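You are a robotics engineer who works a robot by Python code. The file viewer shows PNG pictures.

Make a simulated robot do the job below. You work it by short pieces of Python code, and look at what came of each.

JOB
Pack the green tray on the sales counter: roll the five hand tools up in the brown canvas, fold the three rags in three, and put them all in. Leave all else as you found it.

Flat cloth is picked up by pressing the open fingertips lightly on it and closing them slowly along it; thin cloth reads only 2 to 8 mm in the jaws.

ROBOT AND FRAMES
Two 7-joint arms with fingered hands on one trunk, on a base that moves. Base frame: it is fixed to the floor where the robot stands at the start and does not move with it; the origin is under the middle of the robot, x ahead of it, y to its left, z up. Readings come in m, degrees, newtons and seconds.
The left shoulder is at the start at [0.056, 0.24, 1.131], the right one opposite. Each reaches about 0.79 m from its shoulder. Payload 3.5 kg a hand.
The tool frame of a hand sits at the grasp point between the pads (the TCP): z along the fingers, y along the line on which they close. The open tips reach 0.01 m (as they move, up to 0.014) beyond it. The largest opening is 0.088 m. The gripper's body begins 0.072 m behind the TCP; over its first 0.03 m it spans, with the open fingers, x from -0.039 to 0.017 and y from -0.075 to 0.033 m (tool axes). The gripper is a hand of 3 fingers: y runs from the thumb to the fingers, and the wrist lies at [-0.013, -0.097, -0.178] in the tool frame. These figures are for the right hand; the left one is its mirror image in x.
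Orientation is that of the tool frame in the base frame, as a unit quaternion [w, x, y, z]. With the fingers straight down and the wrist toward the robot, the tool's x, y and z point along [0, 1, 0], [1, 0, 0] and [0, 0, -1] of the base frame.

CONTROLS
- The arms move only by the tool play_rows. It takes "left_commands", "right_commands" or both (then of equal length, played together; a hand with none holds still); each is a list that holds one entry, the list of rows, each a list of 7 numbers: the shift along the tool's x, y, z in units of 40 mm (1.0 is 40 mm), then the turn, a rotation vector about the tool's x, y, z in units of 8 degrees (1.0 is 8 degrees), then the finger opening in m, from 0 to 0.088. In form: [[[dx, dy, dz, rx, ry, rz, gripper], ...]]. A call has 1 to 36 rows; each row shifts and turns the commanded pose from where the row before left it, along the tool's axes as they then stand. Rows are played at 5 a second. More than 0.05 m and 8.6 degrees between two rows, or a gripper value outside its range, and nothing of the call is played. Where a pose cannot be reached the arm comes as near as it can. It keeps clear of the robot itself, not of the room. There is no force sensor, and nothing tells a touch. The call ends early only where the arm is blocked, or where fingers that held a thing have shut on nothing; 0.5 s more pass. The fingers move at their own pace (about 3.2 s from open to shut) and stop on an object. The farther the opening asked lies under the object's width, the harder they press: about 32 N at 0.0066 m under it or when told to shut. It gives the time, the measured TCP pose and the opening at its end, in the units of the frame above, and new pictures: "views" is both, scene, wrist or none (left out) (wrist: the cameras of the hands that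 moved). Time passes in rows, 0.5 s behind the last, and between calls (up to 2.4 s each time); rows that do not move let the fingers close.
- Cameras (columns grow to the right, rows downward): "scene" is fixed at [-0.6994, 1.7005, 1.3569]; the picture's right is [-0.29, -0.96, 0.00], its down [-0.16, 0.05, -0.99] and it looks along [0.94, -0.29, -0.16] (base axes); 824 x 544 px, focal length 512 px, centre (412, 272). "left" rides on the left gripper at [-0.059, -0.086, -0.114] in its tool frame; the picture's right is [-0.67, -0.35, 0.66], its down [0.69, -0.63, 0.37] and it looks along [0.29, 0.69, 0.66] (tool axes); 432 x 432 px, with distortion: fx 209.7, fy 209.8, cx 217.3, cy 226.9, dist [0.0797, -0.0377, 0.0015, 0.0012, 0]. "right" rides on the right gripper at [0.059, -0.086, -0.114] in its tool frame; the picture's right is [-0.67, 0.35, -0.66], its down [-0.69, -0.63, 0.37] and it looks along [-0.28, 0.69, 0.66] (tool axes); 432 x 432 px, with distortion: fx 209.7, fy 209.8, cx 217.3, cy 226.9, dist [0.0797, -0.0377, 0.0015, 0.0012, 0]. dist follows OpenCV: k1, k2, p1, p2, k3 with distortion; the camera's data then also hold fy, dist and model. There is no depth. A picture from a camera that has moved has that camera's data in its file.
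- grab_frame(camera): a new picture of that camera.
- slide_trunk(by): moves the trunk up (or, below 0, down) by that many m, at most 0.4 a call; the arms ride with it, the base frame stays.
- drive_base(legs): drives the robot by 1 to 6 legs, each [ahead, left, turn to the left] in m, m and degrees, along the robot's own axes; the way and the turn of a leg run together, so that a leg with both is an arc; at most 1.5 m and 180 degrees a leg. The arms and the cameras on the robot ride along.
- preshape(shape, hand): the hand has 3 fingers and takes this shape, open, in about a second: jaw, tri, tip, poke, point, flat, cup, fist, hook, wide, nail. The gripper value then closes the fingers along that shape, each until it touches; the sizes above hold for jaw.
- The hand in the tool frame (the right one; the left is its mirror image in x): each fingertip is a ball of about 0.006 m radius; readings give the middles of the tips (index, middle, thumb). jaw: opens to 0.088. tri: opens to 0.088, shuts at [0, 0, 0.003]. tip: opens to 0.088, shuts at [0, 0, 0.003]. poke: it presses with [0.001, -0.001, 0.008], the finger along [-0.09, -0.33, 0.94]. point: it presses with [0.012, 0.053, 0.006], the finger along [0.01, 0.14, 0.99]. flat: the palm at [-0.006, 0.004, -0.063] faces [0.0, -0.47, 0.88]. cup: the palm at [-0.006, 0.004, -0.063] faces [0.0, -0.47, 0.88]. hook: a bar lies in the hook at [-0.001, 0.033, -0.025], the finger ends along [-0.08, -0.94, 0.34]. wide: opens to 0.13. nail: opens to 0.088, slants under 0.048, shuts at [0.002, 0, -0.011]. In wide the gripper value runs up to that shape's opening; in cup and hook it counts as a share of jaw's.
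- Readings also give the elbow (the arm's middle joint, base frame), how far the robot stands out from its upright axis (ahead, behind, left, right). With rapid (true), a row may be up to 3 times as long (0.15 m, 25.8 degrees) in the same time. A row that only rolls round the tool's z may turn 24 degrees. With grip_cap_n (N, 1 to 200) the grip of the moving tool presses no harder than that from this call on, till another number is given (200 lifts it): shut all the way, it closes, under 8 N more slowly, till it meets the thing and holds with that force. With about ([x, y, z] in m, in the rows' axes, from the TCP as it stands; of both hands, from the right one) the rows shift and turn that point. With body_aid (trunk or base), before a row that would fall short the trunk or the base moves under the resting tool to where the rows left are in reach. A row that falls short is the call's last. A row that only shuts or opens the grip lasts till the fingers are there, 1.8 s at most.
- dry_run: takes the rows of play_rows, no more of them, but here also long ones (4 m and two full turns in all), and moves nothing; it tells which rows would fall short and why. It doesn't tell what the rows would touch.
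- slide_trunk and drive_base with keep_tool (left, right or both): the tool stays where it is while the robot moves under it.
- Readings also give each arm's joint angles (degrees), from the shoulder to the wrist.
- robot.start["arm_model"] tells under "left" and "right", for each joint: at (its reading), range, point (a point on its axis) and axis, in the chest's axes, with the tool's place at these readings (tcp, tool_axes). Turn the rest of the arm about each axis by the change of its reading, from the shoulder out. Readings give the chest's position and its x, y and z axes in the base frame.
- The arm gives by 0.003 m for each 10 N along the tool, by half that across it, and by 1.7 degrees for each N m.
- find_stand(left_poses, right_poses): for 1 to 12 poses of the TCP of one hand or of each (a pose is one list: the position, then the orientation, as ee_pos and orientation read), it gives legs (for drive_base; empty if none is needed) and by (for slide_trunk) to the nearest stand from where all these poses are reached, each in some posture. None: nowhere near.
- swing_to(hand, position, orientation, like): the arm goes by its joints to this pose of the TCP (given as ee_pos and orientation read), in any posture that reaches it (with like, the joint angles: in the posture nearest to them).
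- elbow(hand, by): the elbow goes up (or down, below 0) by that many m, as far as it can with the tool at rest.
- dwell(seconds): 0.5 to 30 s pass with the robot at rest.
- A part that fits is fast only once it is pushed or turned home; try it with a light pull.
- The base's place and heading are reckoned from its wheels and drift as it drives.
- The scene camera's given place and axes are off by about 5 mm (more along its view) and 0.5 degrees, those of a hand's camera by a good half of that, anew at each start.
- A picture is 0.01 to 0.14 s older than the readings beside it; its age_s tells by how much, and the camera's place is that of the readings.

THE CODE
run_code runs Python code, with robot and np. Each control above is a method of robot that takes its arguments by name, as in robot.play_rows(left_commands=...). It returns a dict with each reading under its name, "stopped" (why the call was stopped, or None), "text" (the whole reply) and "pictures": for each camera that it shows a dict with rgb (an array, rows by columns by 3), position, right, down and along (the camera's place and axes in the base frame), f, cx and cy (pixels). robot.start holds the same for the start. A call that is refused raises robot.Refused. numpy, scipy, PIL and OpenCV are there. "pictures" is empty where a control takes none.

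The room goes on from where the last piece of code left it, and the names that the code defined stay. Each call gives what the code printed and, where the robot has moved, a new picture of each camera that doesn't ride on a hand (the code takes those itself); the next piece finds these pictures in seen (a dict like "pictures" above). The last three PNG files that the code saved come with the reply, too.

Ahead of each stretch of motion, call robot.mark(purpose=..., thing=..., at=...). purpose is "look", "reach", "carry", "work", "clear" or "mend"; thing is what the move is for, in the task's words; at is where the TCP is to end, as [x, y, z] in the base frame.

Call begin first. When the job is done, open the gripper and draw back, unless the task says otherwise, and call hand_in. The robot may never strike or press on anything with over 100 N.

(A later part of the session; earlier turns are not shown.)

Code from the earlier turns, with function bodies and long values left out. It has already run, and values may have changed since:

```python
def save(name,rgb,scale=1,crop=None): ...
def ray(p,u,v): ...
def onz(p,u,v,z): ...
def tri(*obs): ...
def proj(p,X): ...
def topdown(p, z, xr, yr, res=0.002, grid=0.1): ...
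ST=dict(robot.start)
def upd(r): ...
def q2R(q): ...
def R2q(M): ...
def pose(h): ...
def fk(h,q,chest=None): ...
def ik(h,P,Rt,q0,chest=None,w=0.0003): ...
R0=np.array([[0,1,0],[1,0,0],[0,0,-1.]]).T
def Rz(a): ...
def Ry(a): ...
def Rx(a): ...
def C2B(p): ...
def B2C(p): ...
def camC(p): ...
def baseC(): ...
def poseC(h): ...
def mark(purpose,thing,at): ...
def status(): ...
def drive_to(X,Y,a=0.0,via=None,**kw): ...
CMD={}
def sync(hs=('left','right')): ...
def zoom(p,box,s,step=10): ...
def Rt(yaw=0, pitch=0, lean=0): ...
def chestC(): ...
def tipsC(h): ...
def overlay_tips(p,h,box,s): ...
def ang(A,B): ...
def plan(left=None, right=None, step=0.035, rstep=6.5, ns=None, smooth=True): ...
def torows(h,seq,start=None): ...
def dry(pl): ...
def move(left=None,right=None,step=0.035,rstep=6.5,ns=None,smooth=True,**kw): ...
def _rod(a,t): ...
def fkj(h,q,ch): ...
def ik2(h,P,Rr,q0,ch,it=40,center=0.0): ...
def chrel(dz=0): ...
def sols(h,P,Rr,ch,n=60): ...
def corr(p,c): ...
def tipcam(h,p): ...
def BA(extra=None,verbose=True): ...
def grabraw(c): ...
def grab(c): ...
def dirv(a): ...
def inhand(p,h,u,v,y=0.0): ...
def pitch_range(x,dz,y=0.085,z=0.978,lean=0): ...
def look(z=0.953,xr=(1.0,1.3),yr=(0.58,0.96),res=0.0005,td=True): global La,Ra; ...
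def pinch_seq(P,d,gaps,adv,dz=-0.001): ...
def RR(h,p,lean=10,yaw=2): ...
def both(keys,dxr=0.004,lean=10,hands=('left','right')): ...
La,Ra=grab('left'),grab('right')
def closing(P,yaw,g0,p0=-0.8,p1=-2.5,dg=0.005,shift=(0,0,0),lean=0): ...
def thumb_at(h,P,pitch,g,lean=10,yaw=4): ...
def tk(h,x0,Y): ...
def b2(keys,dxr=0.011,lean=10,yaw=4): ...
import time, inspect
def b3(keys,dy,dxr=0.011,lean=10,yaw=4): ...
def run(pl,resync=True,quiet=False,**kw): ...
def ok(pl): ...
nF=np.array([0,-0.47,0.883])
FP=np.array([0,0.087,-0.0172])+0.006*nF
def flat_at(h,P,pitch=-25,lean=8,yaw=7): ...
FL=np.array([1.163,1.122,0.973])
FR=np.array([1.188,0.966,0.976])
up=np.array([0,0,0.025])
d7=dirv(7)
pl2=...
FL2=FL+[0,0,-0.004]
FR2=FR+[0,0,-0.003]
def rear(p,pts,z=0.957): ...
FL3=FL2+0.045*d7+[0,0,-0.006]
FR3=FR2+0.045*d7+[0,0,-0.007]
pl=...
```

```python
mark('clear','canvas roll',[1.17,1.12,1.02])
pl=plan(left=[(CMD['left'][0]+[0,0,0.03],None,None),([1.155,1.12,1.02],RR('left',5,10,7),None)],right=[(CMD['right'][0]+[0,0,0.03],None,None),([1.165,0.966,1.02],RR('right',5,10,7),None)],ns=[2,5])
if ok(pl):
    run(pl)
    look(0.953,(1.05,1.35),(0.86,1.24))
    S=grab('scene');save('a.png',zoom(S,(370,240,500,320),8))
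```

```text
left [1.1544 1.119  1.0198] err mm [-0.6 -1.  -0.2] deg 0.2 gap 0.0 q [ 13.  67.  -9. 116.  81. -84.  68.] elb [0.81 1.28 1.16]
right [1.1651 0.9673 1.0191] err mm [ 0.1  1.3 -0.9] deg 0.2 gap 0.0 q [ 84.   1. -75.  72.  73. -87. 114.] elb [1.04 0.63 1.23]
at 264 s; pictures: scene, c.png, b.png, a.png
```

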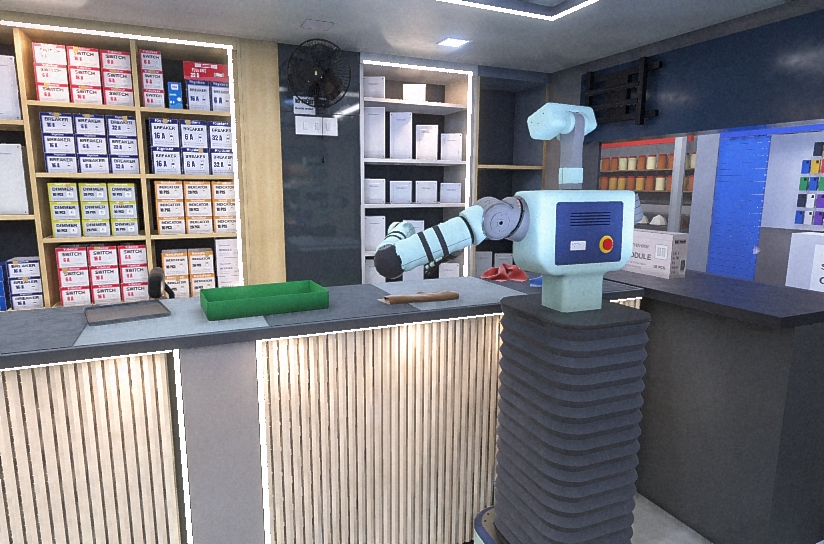

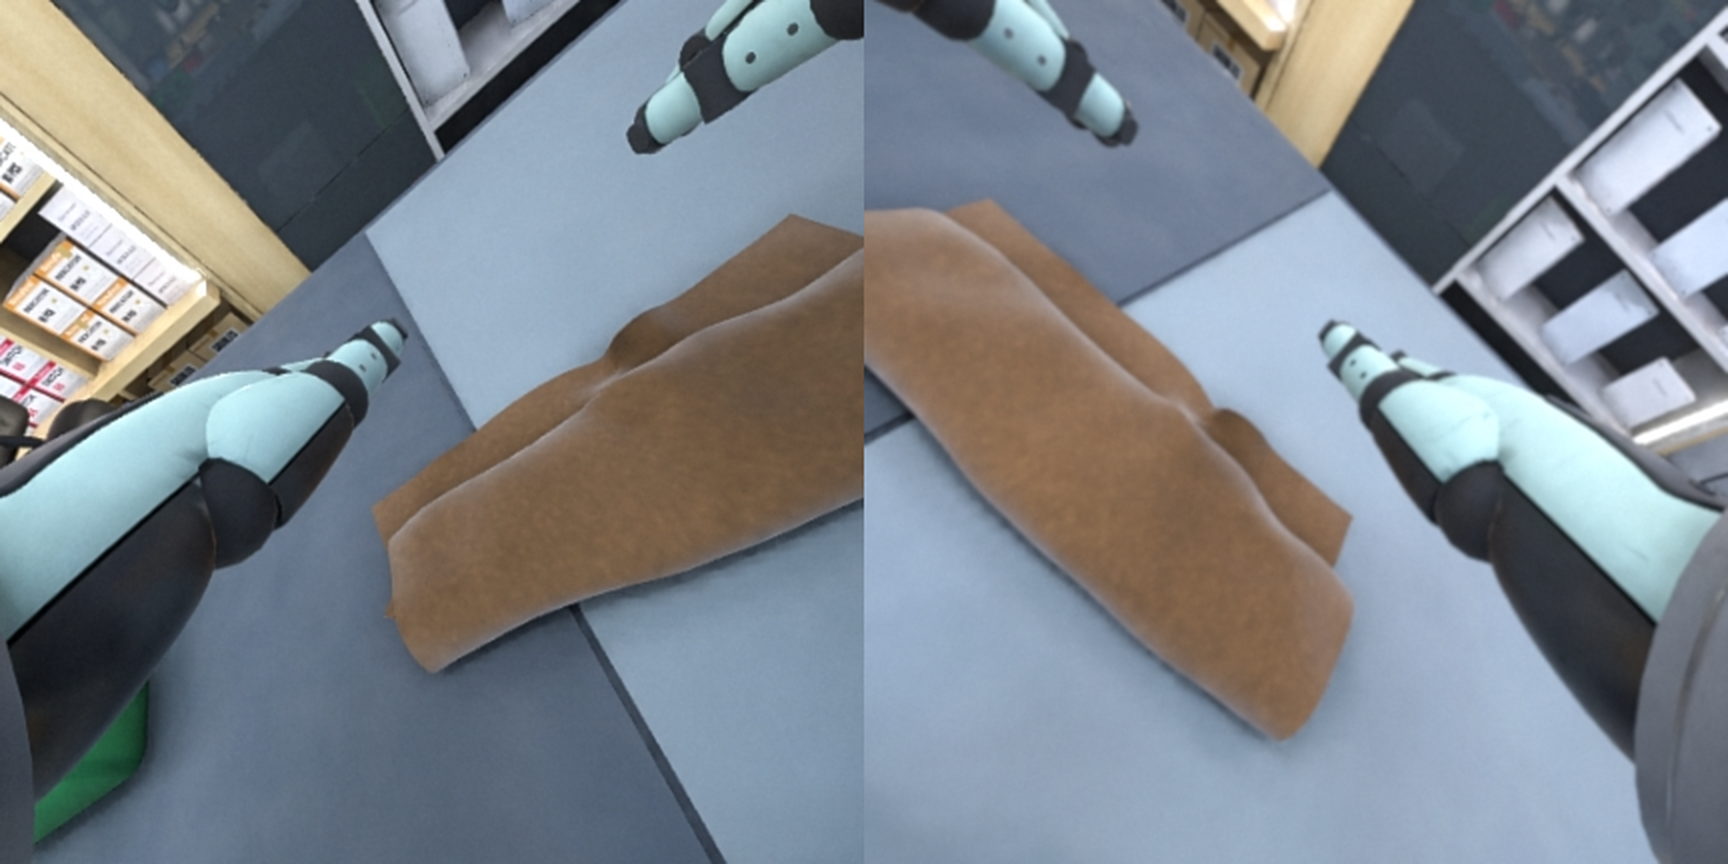

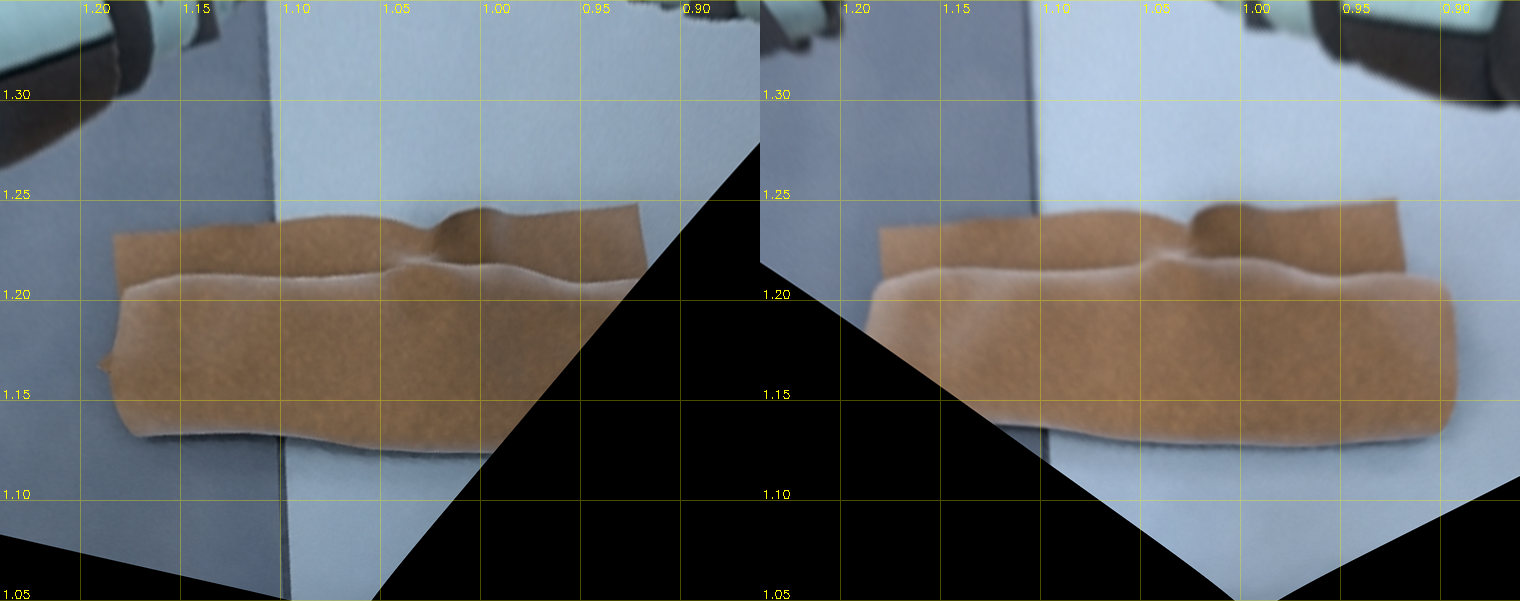

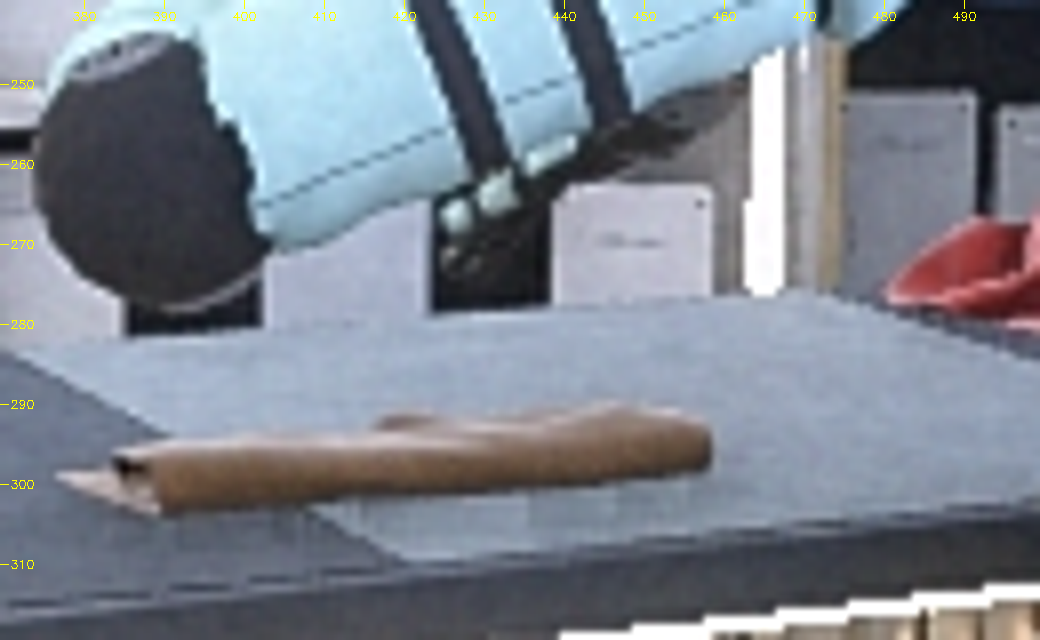

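```python
mark('reach','canvas roll',[1.148,1.115,0.966])
upd(robot.preshape(shape='jaw',hand='left'));upd(robot.preshape(shape='jaw',hand='right'))
TL=np.array([1.121,1.113,0.9578]);TR=np.array([1.115,0.966,0.9578])
def th2(dx,dz,p,g,yaw=1): return (thumb_at('left',TL+[dx,0,dz],p,g,10,yaw),thumb_at('right',TR+[dx,0,dz],p,g,10,yaw))
ks=[th2(0,0.03,-12,0.044),th2(0,0.006,-12,0.044)]
pl=plan(left=[k[0] for k in ks],right=[k[1] for k in ks],ns=[5,4])
if ok(pl):
    run(pl,grip_cap_n=12)
    print(tipsC('left'),tipsC('right'))
    look(0.953,(1.05,1.35),(0.86,1.24),td=False)
```

```text
left [1.1476 1.1123 0.9741] err mm [-0.4 -1.5  2.6] deg 0.6 gap 0.0441 q [ -3.  55.  -4. 120.  54. -60.  50.] elb [0.75 1.25 1.1 ]
right [1.1416 0.9662 0.9714] err mm [-0.4  0.1 -0.1] deg 0.6 gap 0.0438 q [ 80.  -3. -88.  79.  54. -96. 140.] elb [1.03 0.64 1.19]
[[1.1752 1.1075 0.9777]
 [1.1767 1.1215 0.9759]
 [1.12   1.1115 0.9661]] [[1.1696 0.9721 0.9744]
 [1.1706 0.9589 0.9722]
 [1.1143 0.967  0.9628]]
at 269 s; pictures: scene, c.png
```

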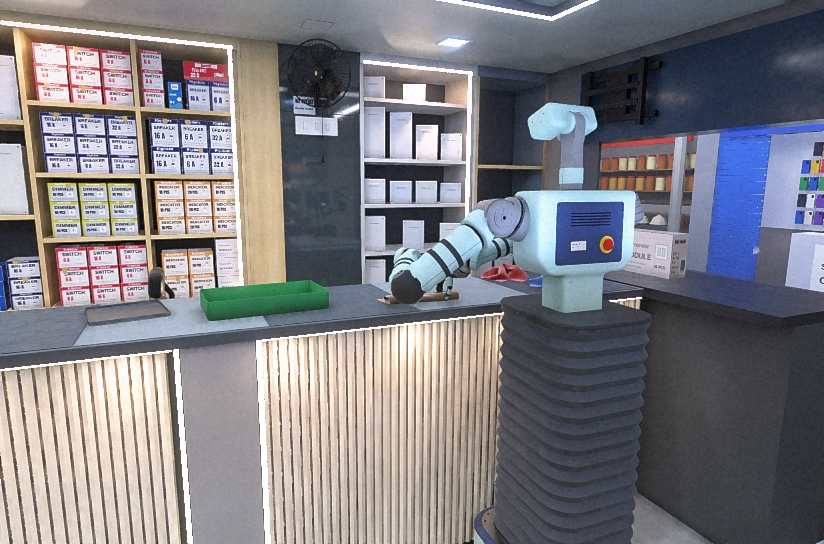

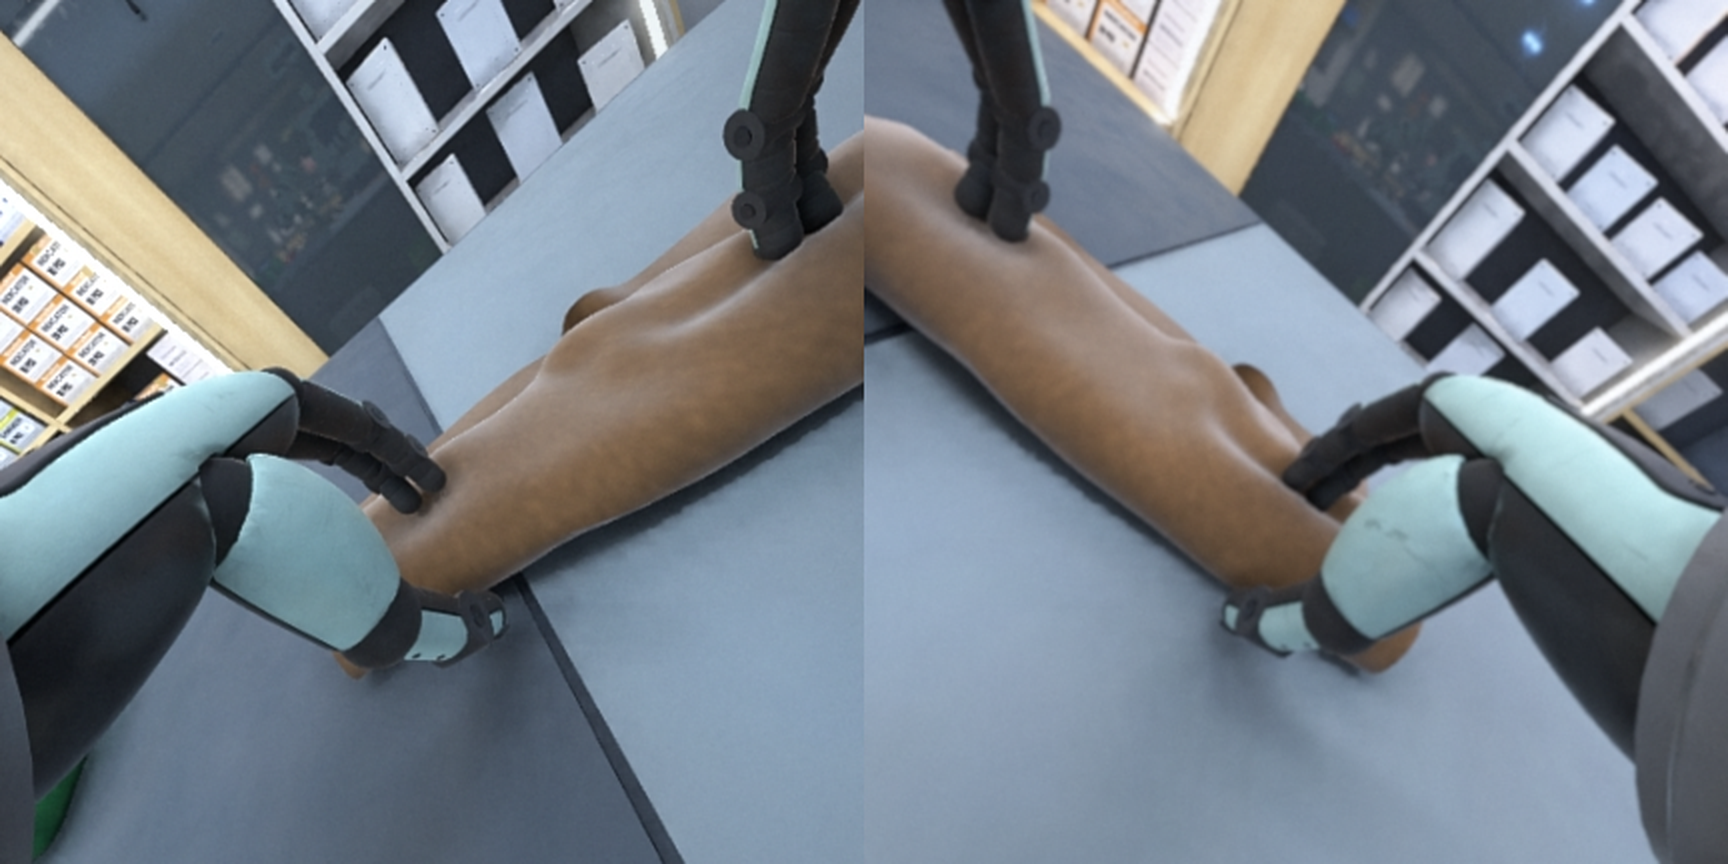

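```python
def fing_at(h,P,pitch,g,lean=10,yaw=1):
    Rr=RR(h,pitch,lean,yaw);return (np.array(P)-Rr@np.array([0,(g/2+0.006),0.003]),Rr,g)
def seq_f(h,F,zt,gaps,pmin=-27):
    out=[]
    for g in gaps:
        p=max(pmin,-np.degrees(np.arcsin((F[2]-zt)/(g+0.012))));out.append(fing_at(h,F,p,g))
    return out
gaps=[0.044,0.038,0.032,0.026,0.020,0.014]
KL=seq_f('left',[1.175,1.115,0.9735],0.9585,gaps);KR=seq_f('right',[1.169,0.966,0.967],0.9585,gaps)
pl=plan(left=KL+[(None,None,0.004)],right=KR+[(None,None,0.004)],ns=[2,1,1,1,1,1,2],smooth=False)
if ok(pl):
    run(pl,grip_cap_n=12)
    print(tipsC('left'),tipsC('right'))
    look(0.953,(1.05,1.35),(0.86,1.24),td=False)
```

```text
left [1.1599 1.1133 0.9725] err mm [-2.2 -1.9  2.3] deg 0.2 gap 0.0174 q [ -9.  47.  -2. 119.  39. -41.  40.] elb [0.72 1.23 1.06]
right [1.1557 0.965  0.9695] err mm [-0.  -0.3  4. ] deg 0.6 gap 0.0177 q [ 80.  -4. -91.  77.  47. -96. 144.] elb [1.02 0.65 1.19]
[[1.1724 1.1073 0.9773]
 [1.1754 1.1224 0.9752]
 [1.1523 1.1129 0.9674]] [[1.1699 0.9709 0.9724]
 [1.1702 0.9564 0.9702]
 [1.1445 0.9647 0.9643]]
at 273 s; pictures: scene, c.png
```

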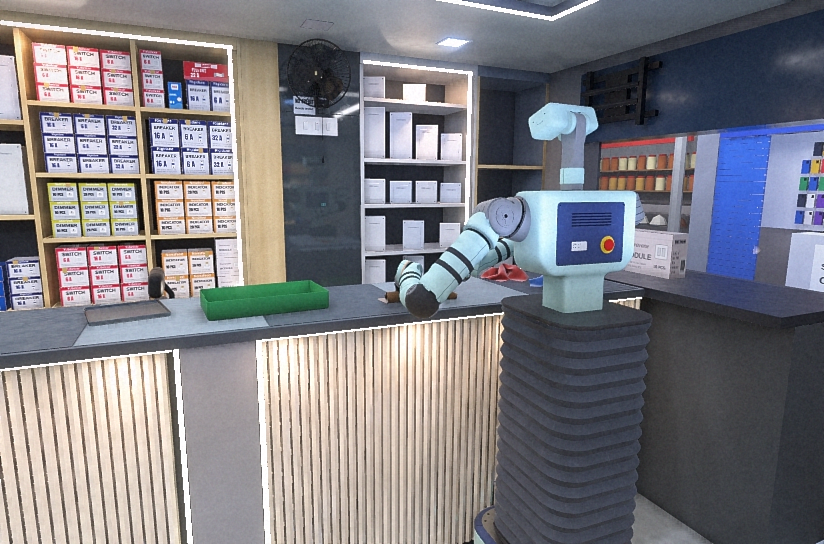

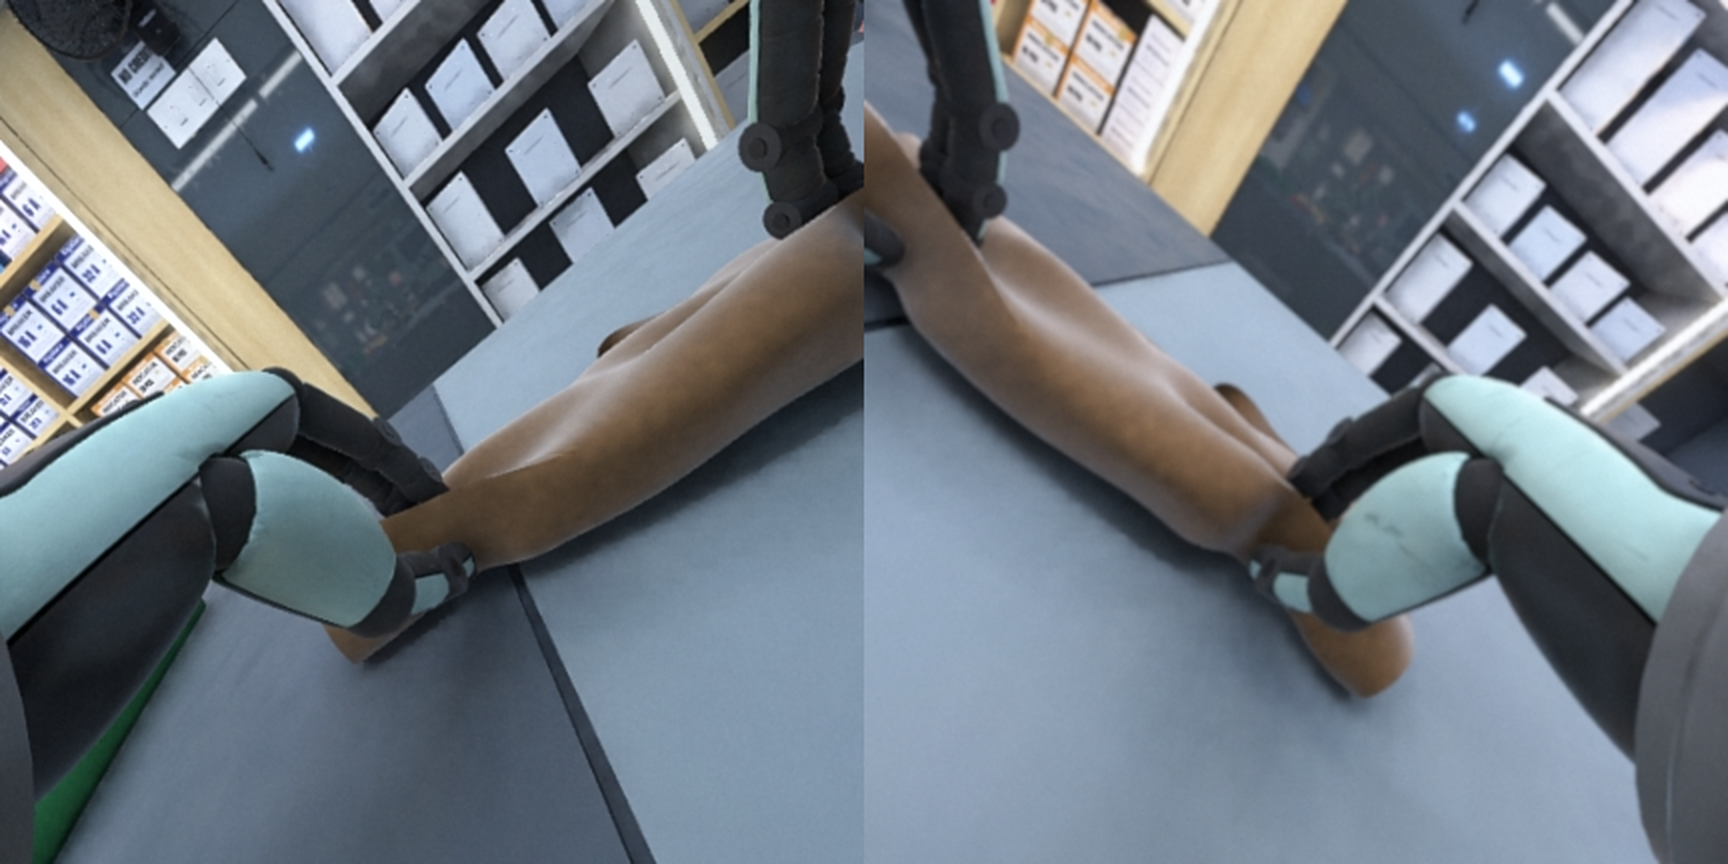

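```python
mark('work','canvas roll',[1.255,1.115,0.98])
def k2(keys,yaw=1,dxr=-0.003):
    return dict(left=[([x,1.115,z],RR('left',p,10,yaw),g) for x,z,p,g in keys],right=[([x+dxr,0.966,z],RR('right',p,10,yaw),g) for x,z,p,g in keys])
K1=[(1.170,0.992,-8,None),(1.195,1.006,12,None)];K2=[(1.232,1.000,30,None),(1.256,0.980,40,None)]
print(ok(plan(**k2(K1+K2),ns=[3,4,3,3])))
pl=plan(**k2(K1),ns=[3,4])
if ok(pl):
    run(pl)
    look(0.953,(1.05,1.35),(0.86,1.24),td=False)
    S=grab('scene');save('a.png',zoom(S,(370,240,500,320),8))
```

```text
DRY 13 rows: right hand would fall short: row 9, 10, 11, 12, 13 (row 9: the arm is stretched; short by 0.006 m and 3.0 degrees; no clear posture reaches the last pose from here; it does with the base 0.071 m ahead and 0.071 to the left and the trunk moved by -0.15; with body_aid the robot looks for a place from which the rows are in reach)
False
left [1.1946 1.1138 1.0067] err mm [-0.4 -1.2  0.7] deg 0.4 gap 0.0084 q [ 27.  63. -20. 102.  89. -88.  59.] elb [0.87 1.26 1.16]
right [1.1915 0.9677 1.0055] err mm [-0.5  1.7 -0.5] deg 0.1 gap 0.0099 q [ 89.  -3. -78.  56.  84. -81. 108.] elb [1.03 0.66 1.24]
at 275 s; pictures: scene, c.png, a.png
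```

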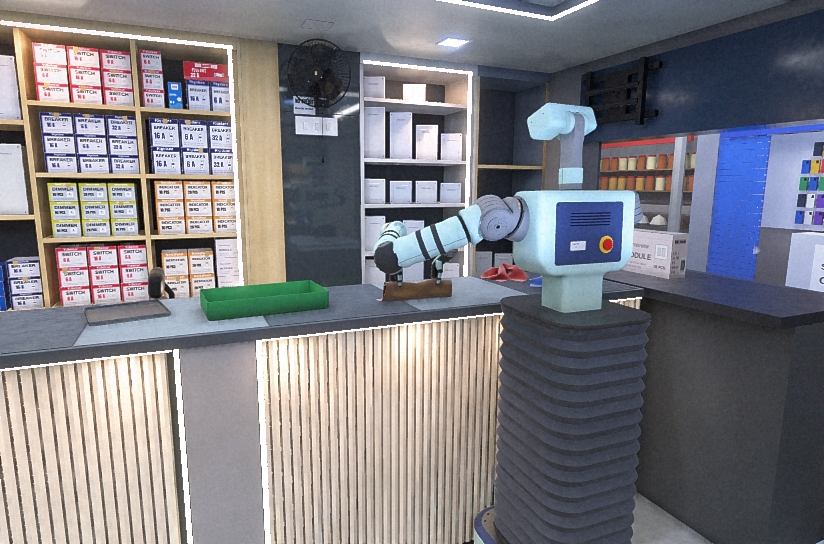

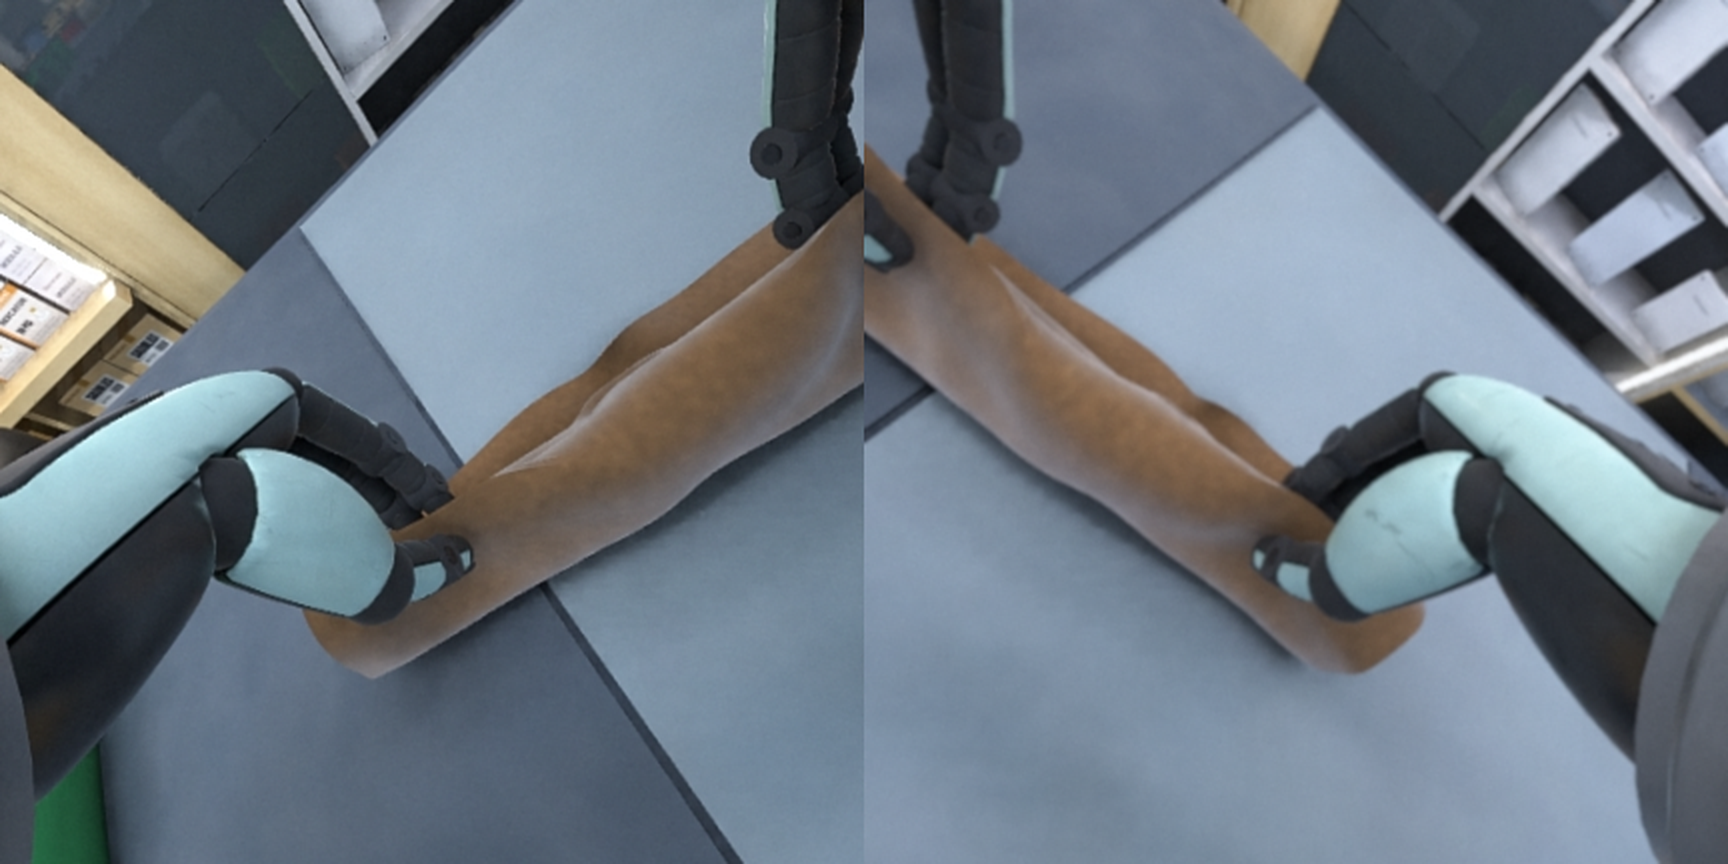

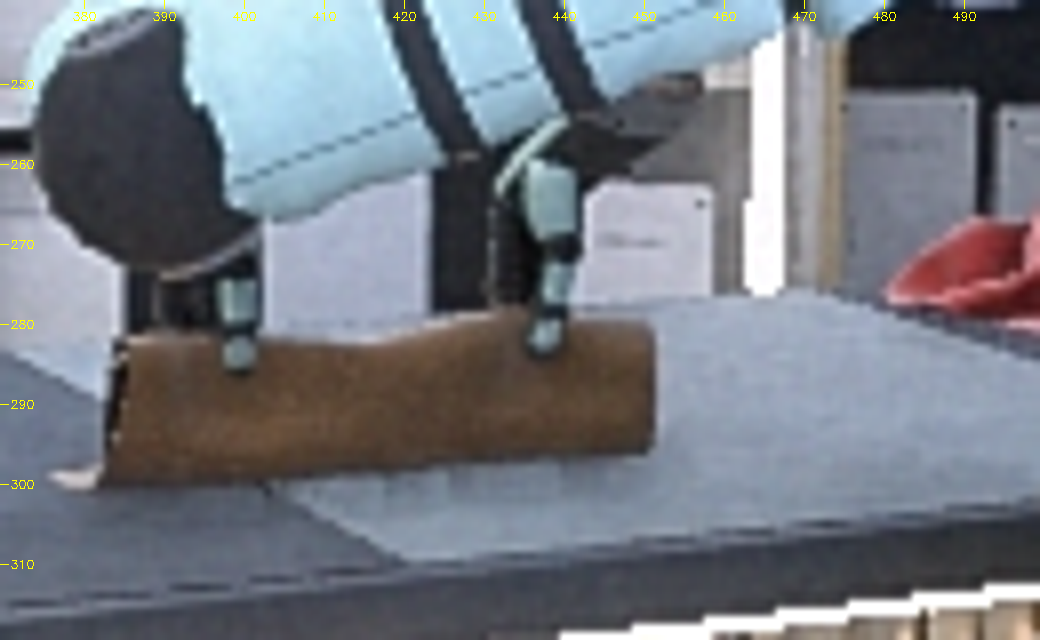

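```python
for p1,p2 in((24,30),(20,24),(16,18),(12,12),(8,5)):
    pl=plan(**k2([(1.228,0.998,p1,None),(1.250,0.974,p2,None)]),ns=[3,4])
    if ok(pl): print('use',p1,p2);break
else: pl=None
if pl:
    run(pl)
    look(0.953,(1.05,1.35),(0.86,1.24),td=False)
    S=grab('scene');save('a.png',zoom(S,(370,240,500,320),8))
```

```text
DRY 7 rows: right hand would fall short: row 3, 4, 5, 6, 7 (row 3: the arm is stretched; short by 0.01 m and 4.0 degrees; no clear posture reaches the last pose from here; it does with the base 0.071 m ahead and 0.071 to the left; with body_aid the robot looks for a place from which the rows are in reach)
DRY 7 rows: right hand would fall short: row 3, 4, 5, 6, 7 (row 3: the arm would meet the robot's body; short by 0.005 m and 1.0 degrees; the last pose is in reach with the trunk moved by -0.15 m; with body_aid the robot looks for a place from which the rows are in reach)
DRY 7 rows: right hand would fall short: row 4, 5, 6, 7 (row 4: the arm would meet the robot's body; short by 0.005 m and 0.0 degrees; the last pose is in reach with the trunk moved by -0.1 m; with body_aid the robot looks for a place from which the rows are in reach)
DRY 7 rows: right hand would fall short: row 6, 7 (row 6: the arm would meet the robot's body; short by 0.008 m and 0.0 degrees; the last pose is in reach with the trunk moved by -0.15 m; with body_aid the robot looks for a place from which the rows are in reach)
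use 8 5
left [1.2485 1.1139 0.9792] err mm [-1.5 -1.1  5.2] deg 0.5 gap 0.0084 q [ 30.  55. -20.  90.  78. -78.  48.] elb [0.89 1.23 1.13]
right [1.2458 0.966  0.978 ] err mm [-1.2 -0.   4. ] deg 0.4 gap 0.009 q [ 90. -10. -87.  36.  82. -65.  96.] elb [1.01 0.69 1.23]
at 277 s; pictures: scene, c.png, a.png
```

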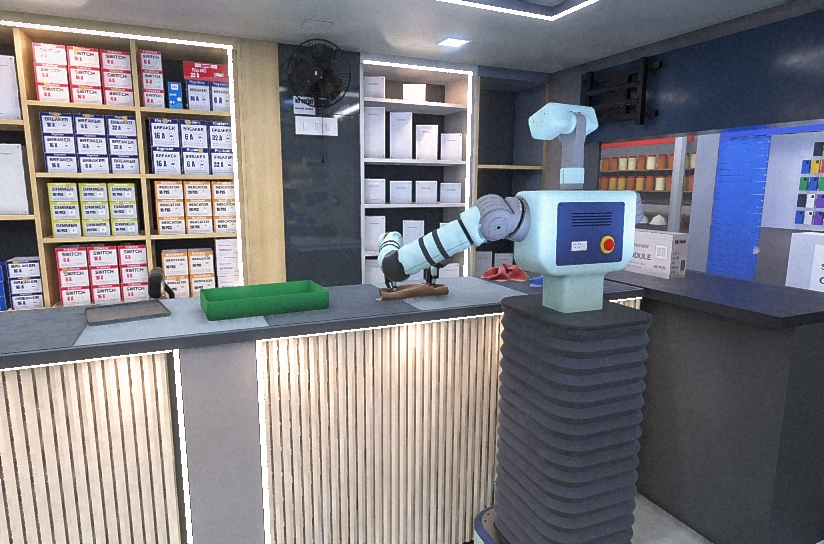

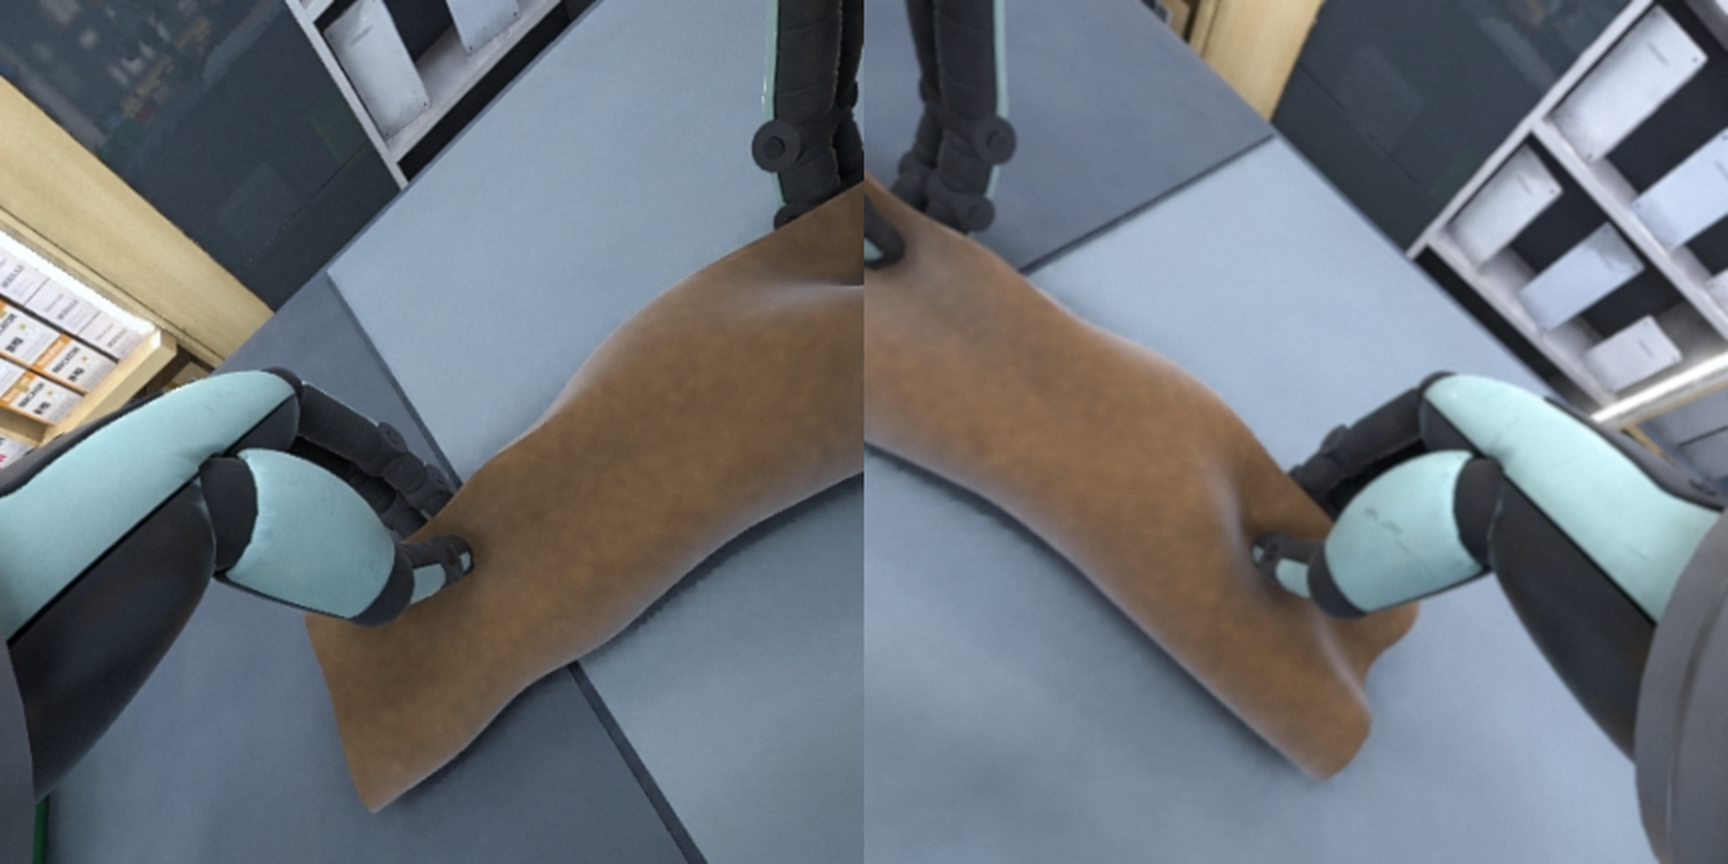

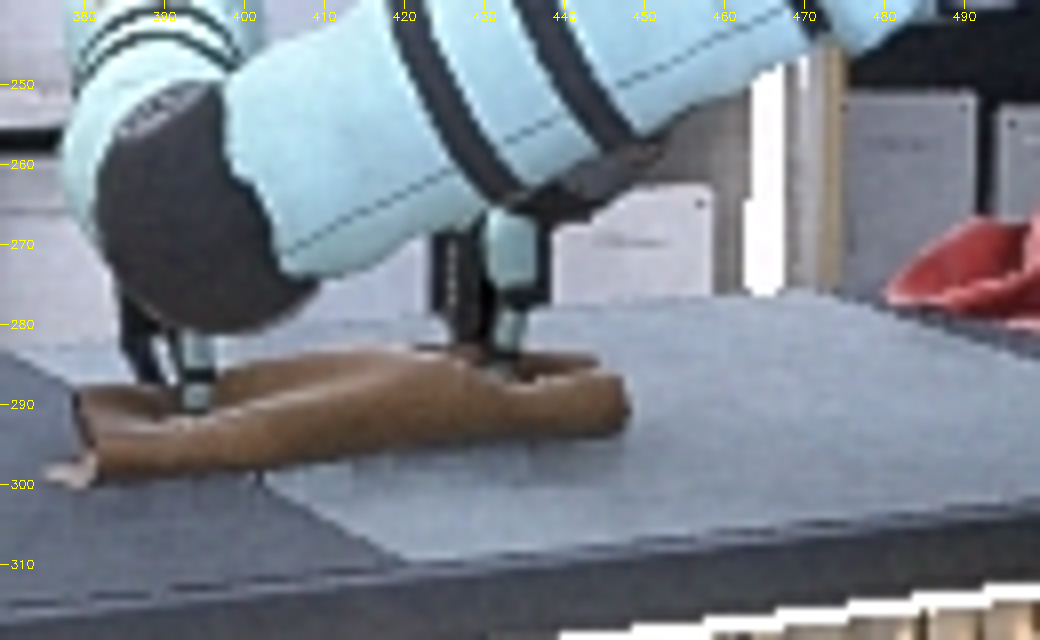

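```python
mark('clear','canvas roll',[1.22,1.115,1.04])
pl=plan(**k2([(1.253,0.982,3,0.03),(1.250,0.992,3,0.045),(1.222,1.04,3,0.045)]),ns=[2,2,3])
if ok(pl):
    run(pl)
    look(0.953,(1.10,1.40),(0.86,1.24))
    S=grab('scene');save('a.png',zoom(S,(370,240,500,320),8))
```

```text
left [1.221  1.1134 1.0406] err mm [-1.  -1.6  0.6] deg 0.2 gap 0.0447 q [ 28.  62. -16. 103.  84. -84.  57.] elb [0.87 1.26 1.16]
right [1.2174 0.9665 1.0408] err mm [-1.6  0.5  0.8] deg 0.3 gap 0.0441 q [ 97.   0. -87.  59.  84. -75. 113.] elb [1.04 0.65 1.28]
at 280 s; pictures: scene, c.png, b.png, a.png
```

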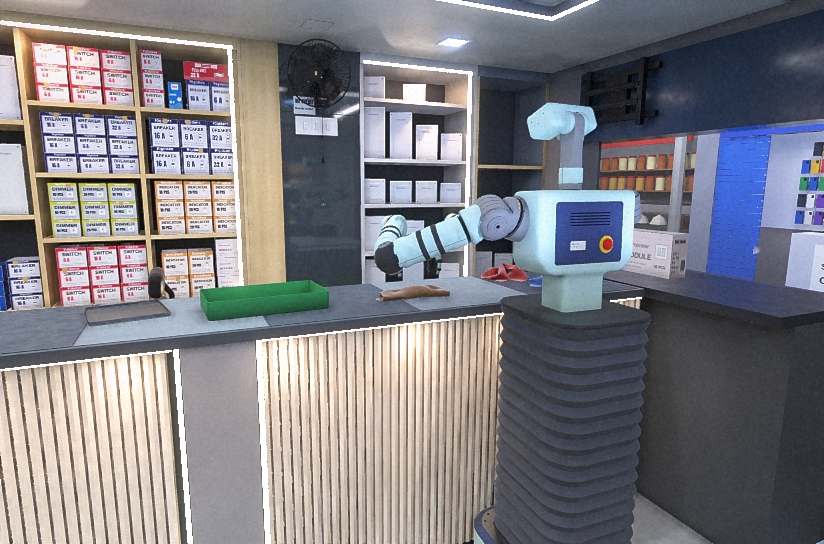

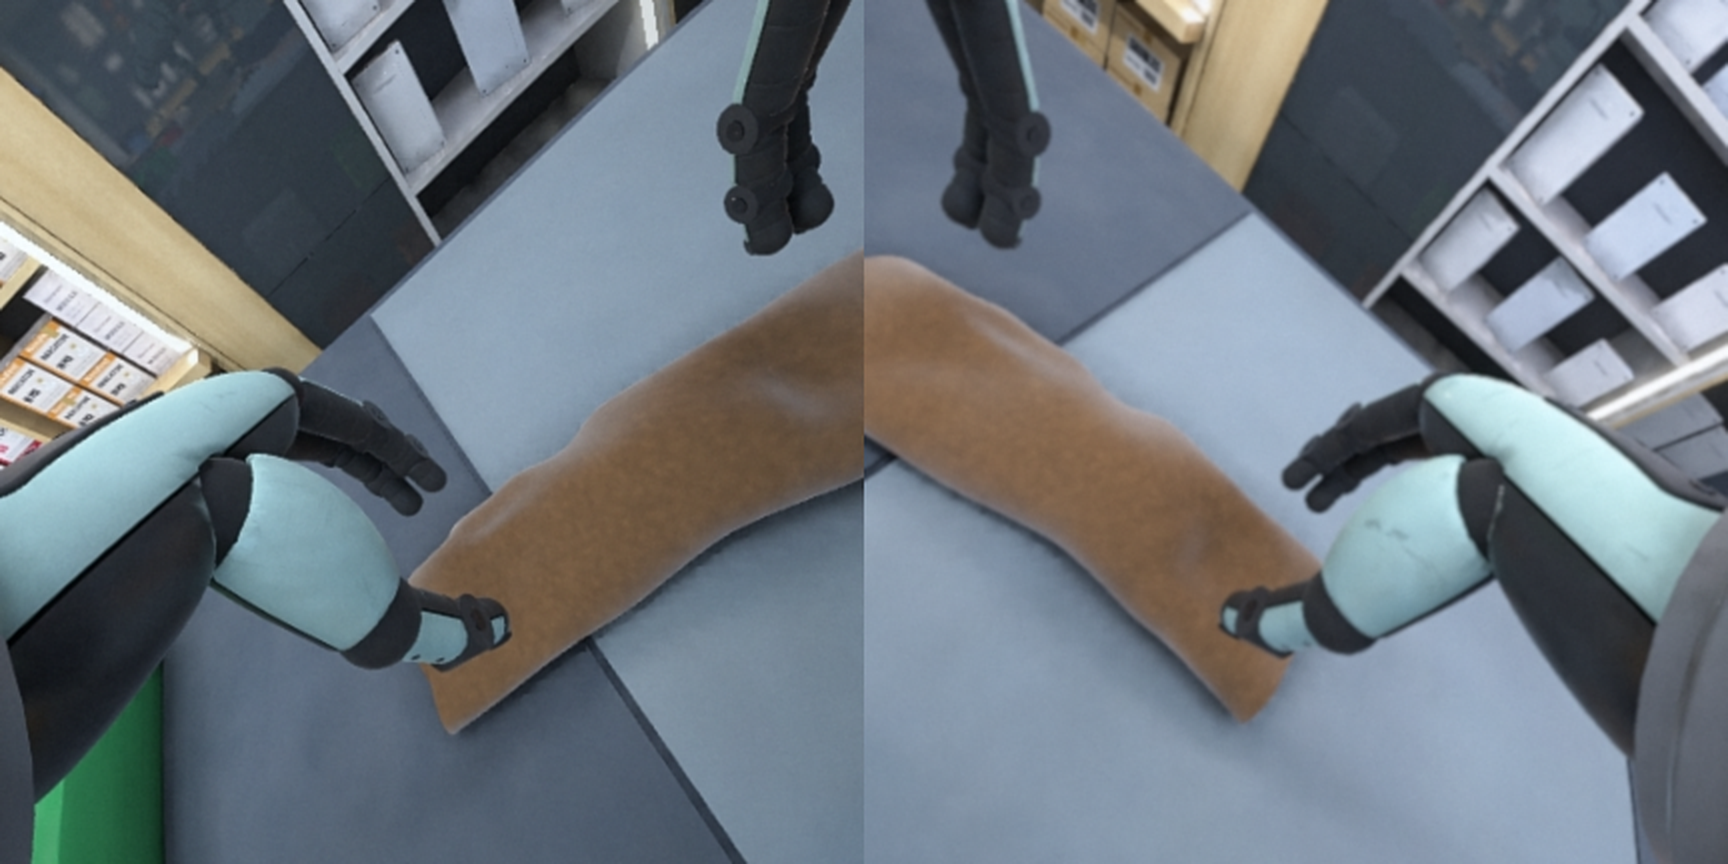

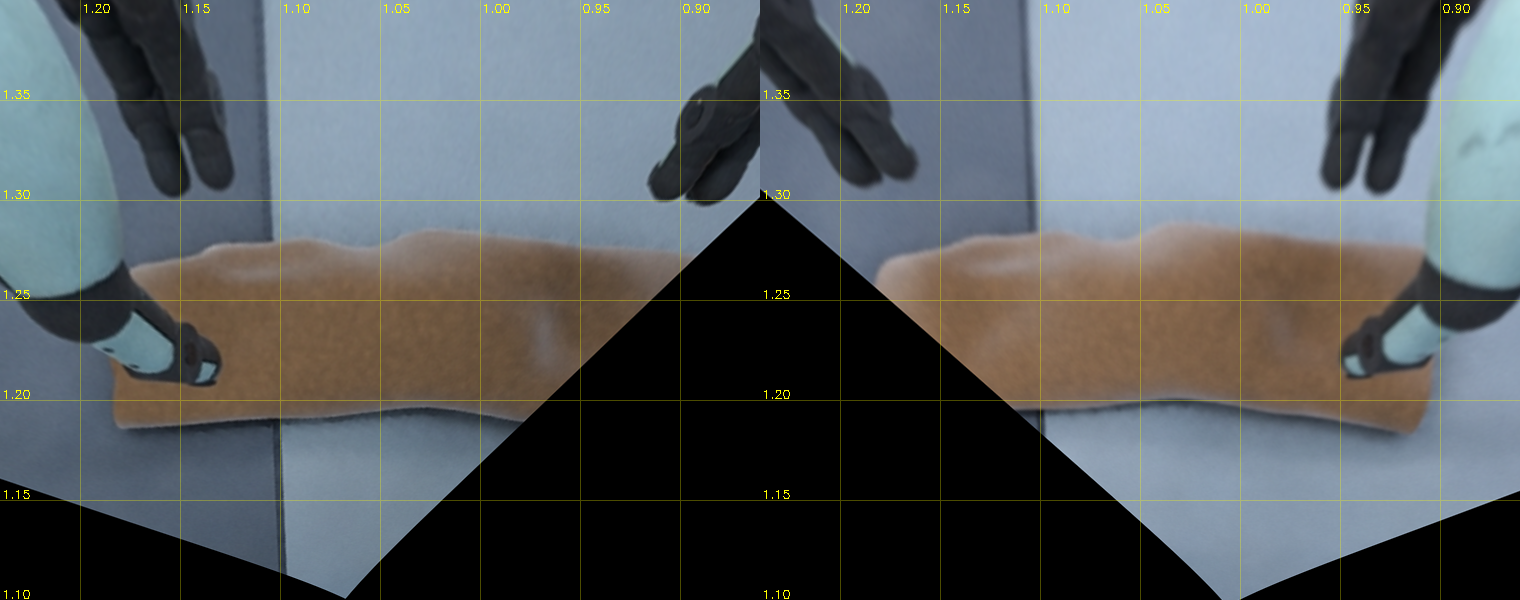

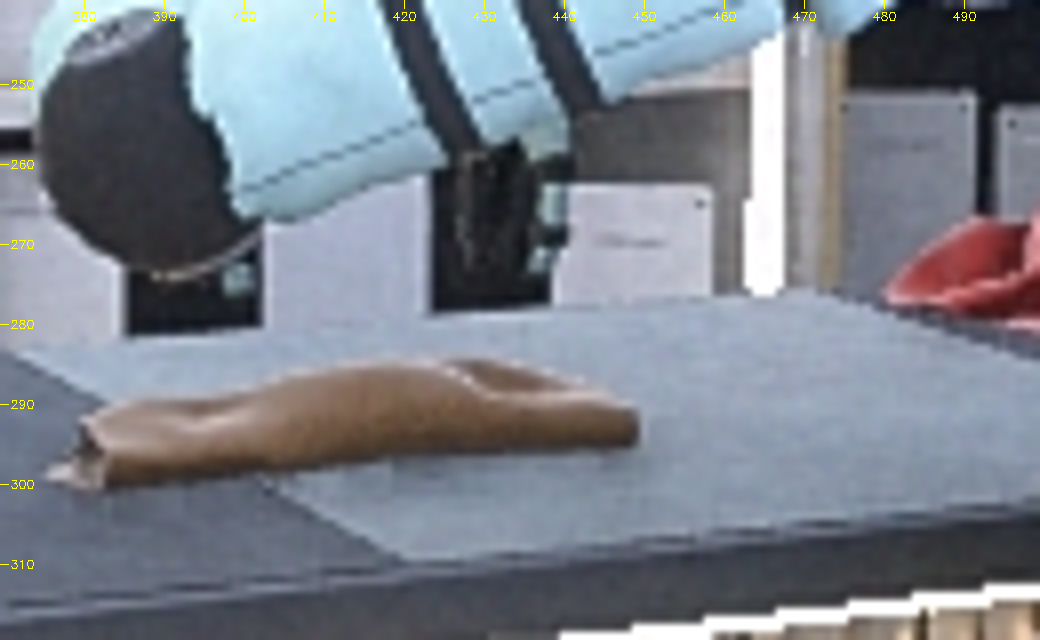

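```python
mark('reach','rags',[1.22,0.46,1.15])
pl=plan(left=[([1.20,0.86,1.15],RR('left',22,10,0),0.06)],right=[([1.20,0.64,1.15],RR('right',22,5,0),0.06)],step=0.045)
if ok(pl):
    run(pl)
    L1,R1=grab('left'),grab('right')
    r=drive_to(0.72,0.57,0.5)
    status()
    look(0.953,(1.0,1.58),(0.10,0.92),res=0.001)
```

```text
left [1.2011 0.8582 1.1505] err mm [ 1.1 -1.8  0.5] deg 0.3 gap 0.0606 q [  73.   44.  -46.   98.  114. -119.  108.] elb [1.03 1.13 1.25]
right [1.1984 0.6398 1.1506] err mm [-1.6 -0.2  0.6] deg 0.3 gap 0.0618 q [ 96.  58. -80. 100. 118. -90.  93.] elb [1.01 0.38 1.36]
t 285.0 stopped None baseC [0.7178 0.5718 0.35  ] chest [0.7022 0.5681 1.2696] trunk [-0.344, 0.11] out [0.55, 0.25, 0.44, 0.46]
  left [1.1989 0.6645 1.1501] y [ 0.93  0.01 -0.38] z [-0.37 -0.18 -0.91] gap 0.0606 [73.5, 43.9, -46.2, 97.6, 114.3, -119.3, 107.7] elb [1.027 0.939 1.251]
  right [1.1985 0.4469 1.1506] y [ 0.93  0.   -0.37] z [-0.37  0.09 -0.92] gap 0.0618 [96.2, 57.6, -80.4, 99.8, 118.5, -90.6, 92.6] elb [1.01  0.183 1.363]
at 285 s; pictures: scene, c.png, b.png
```

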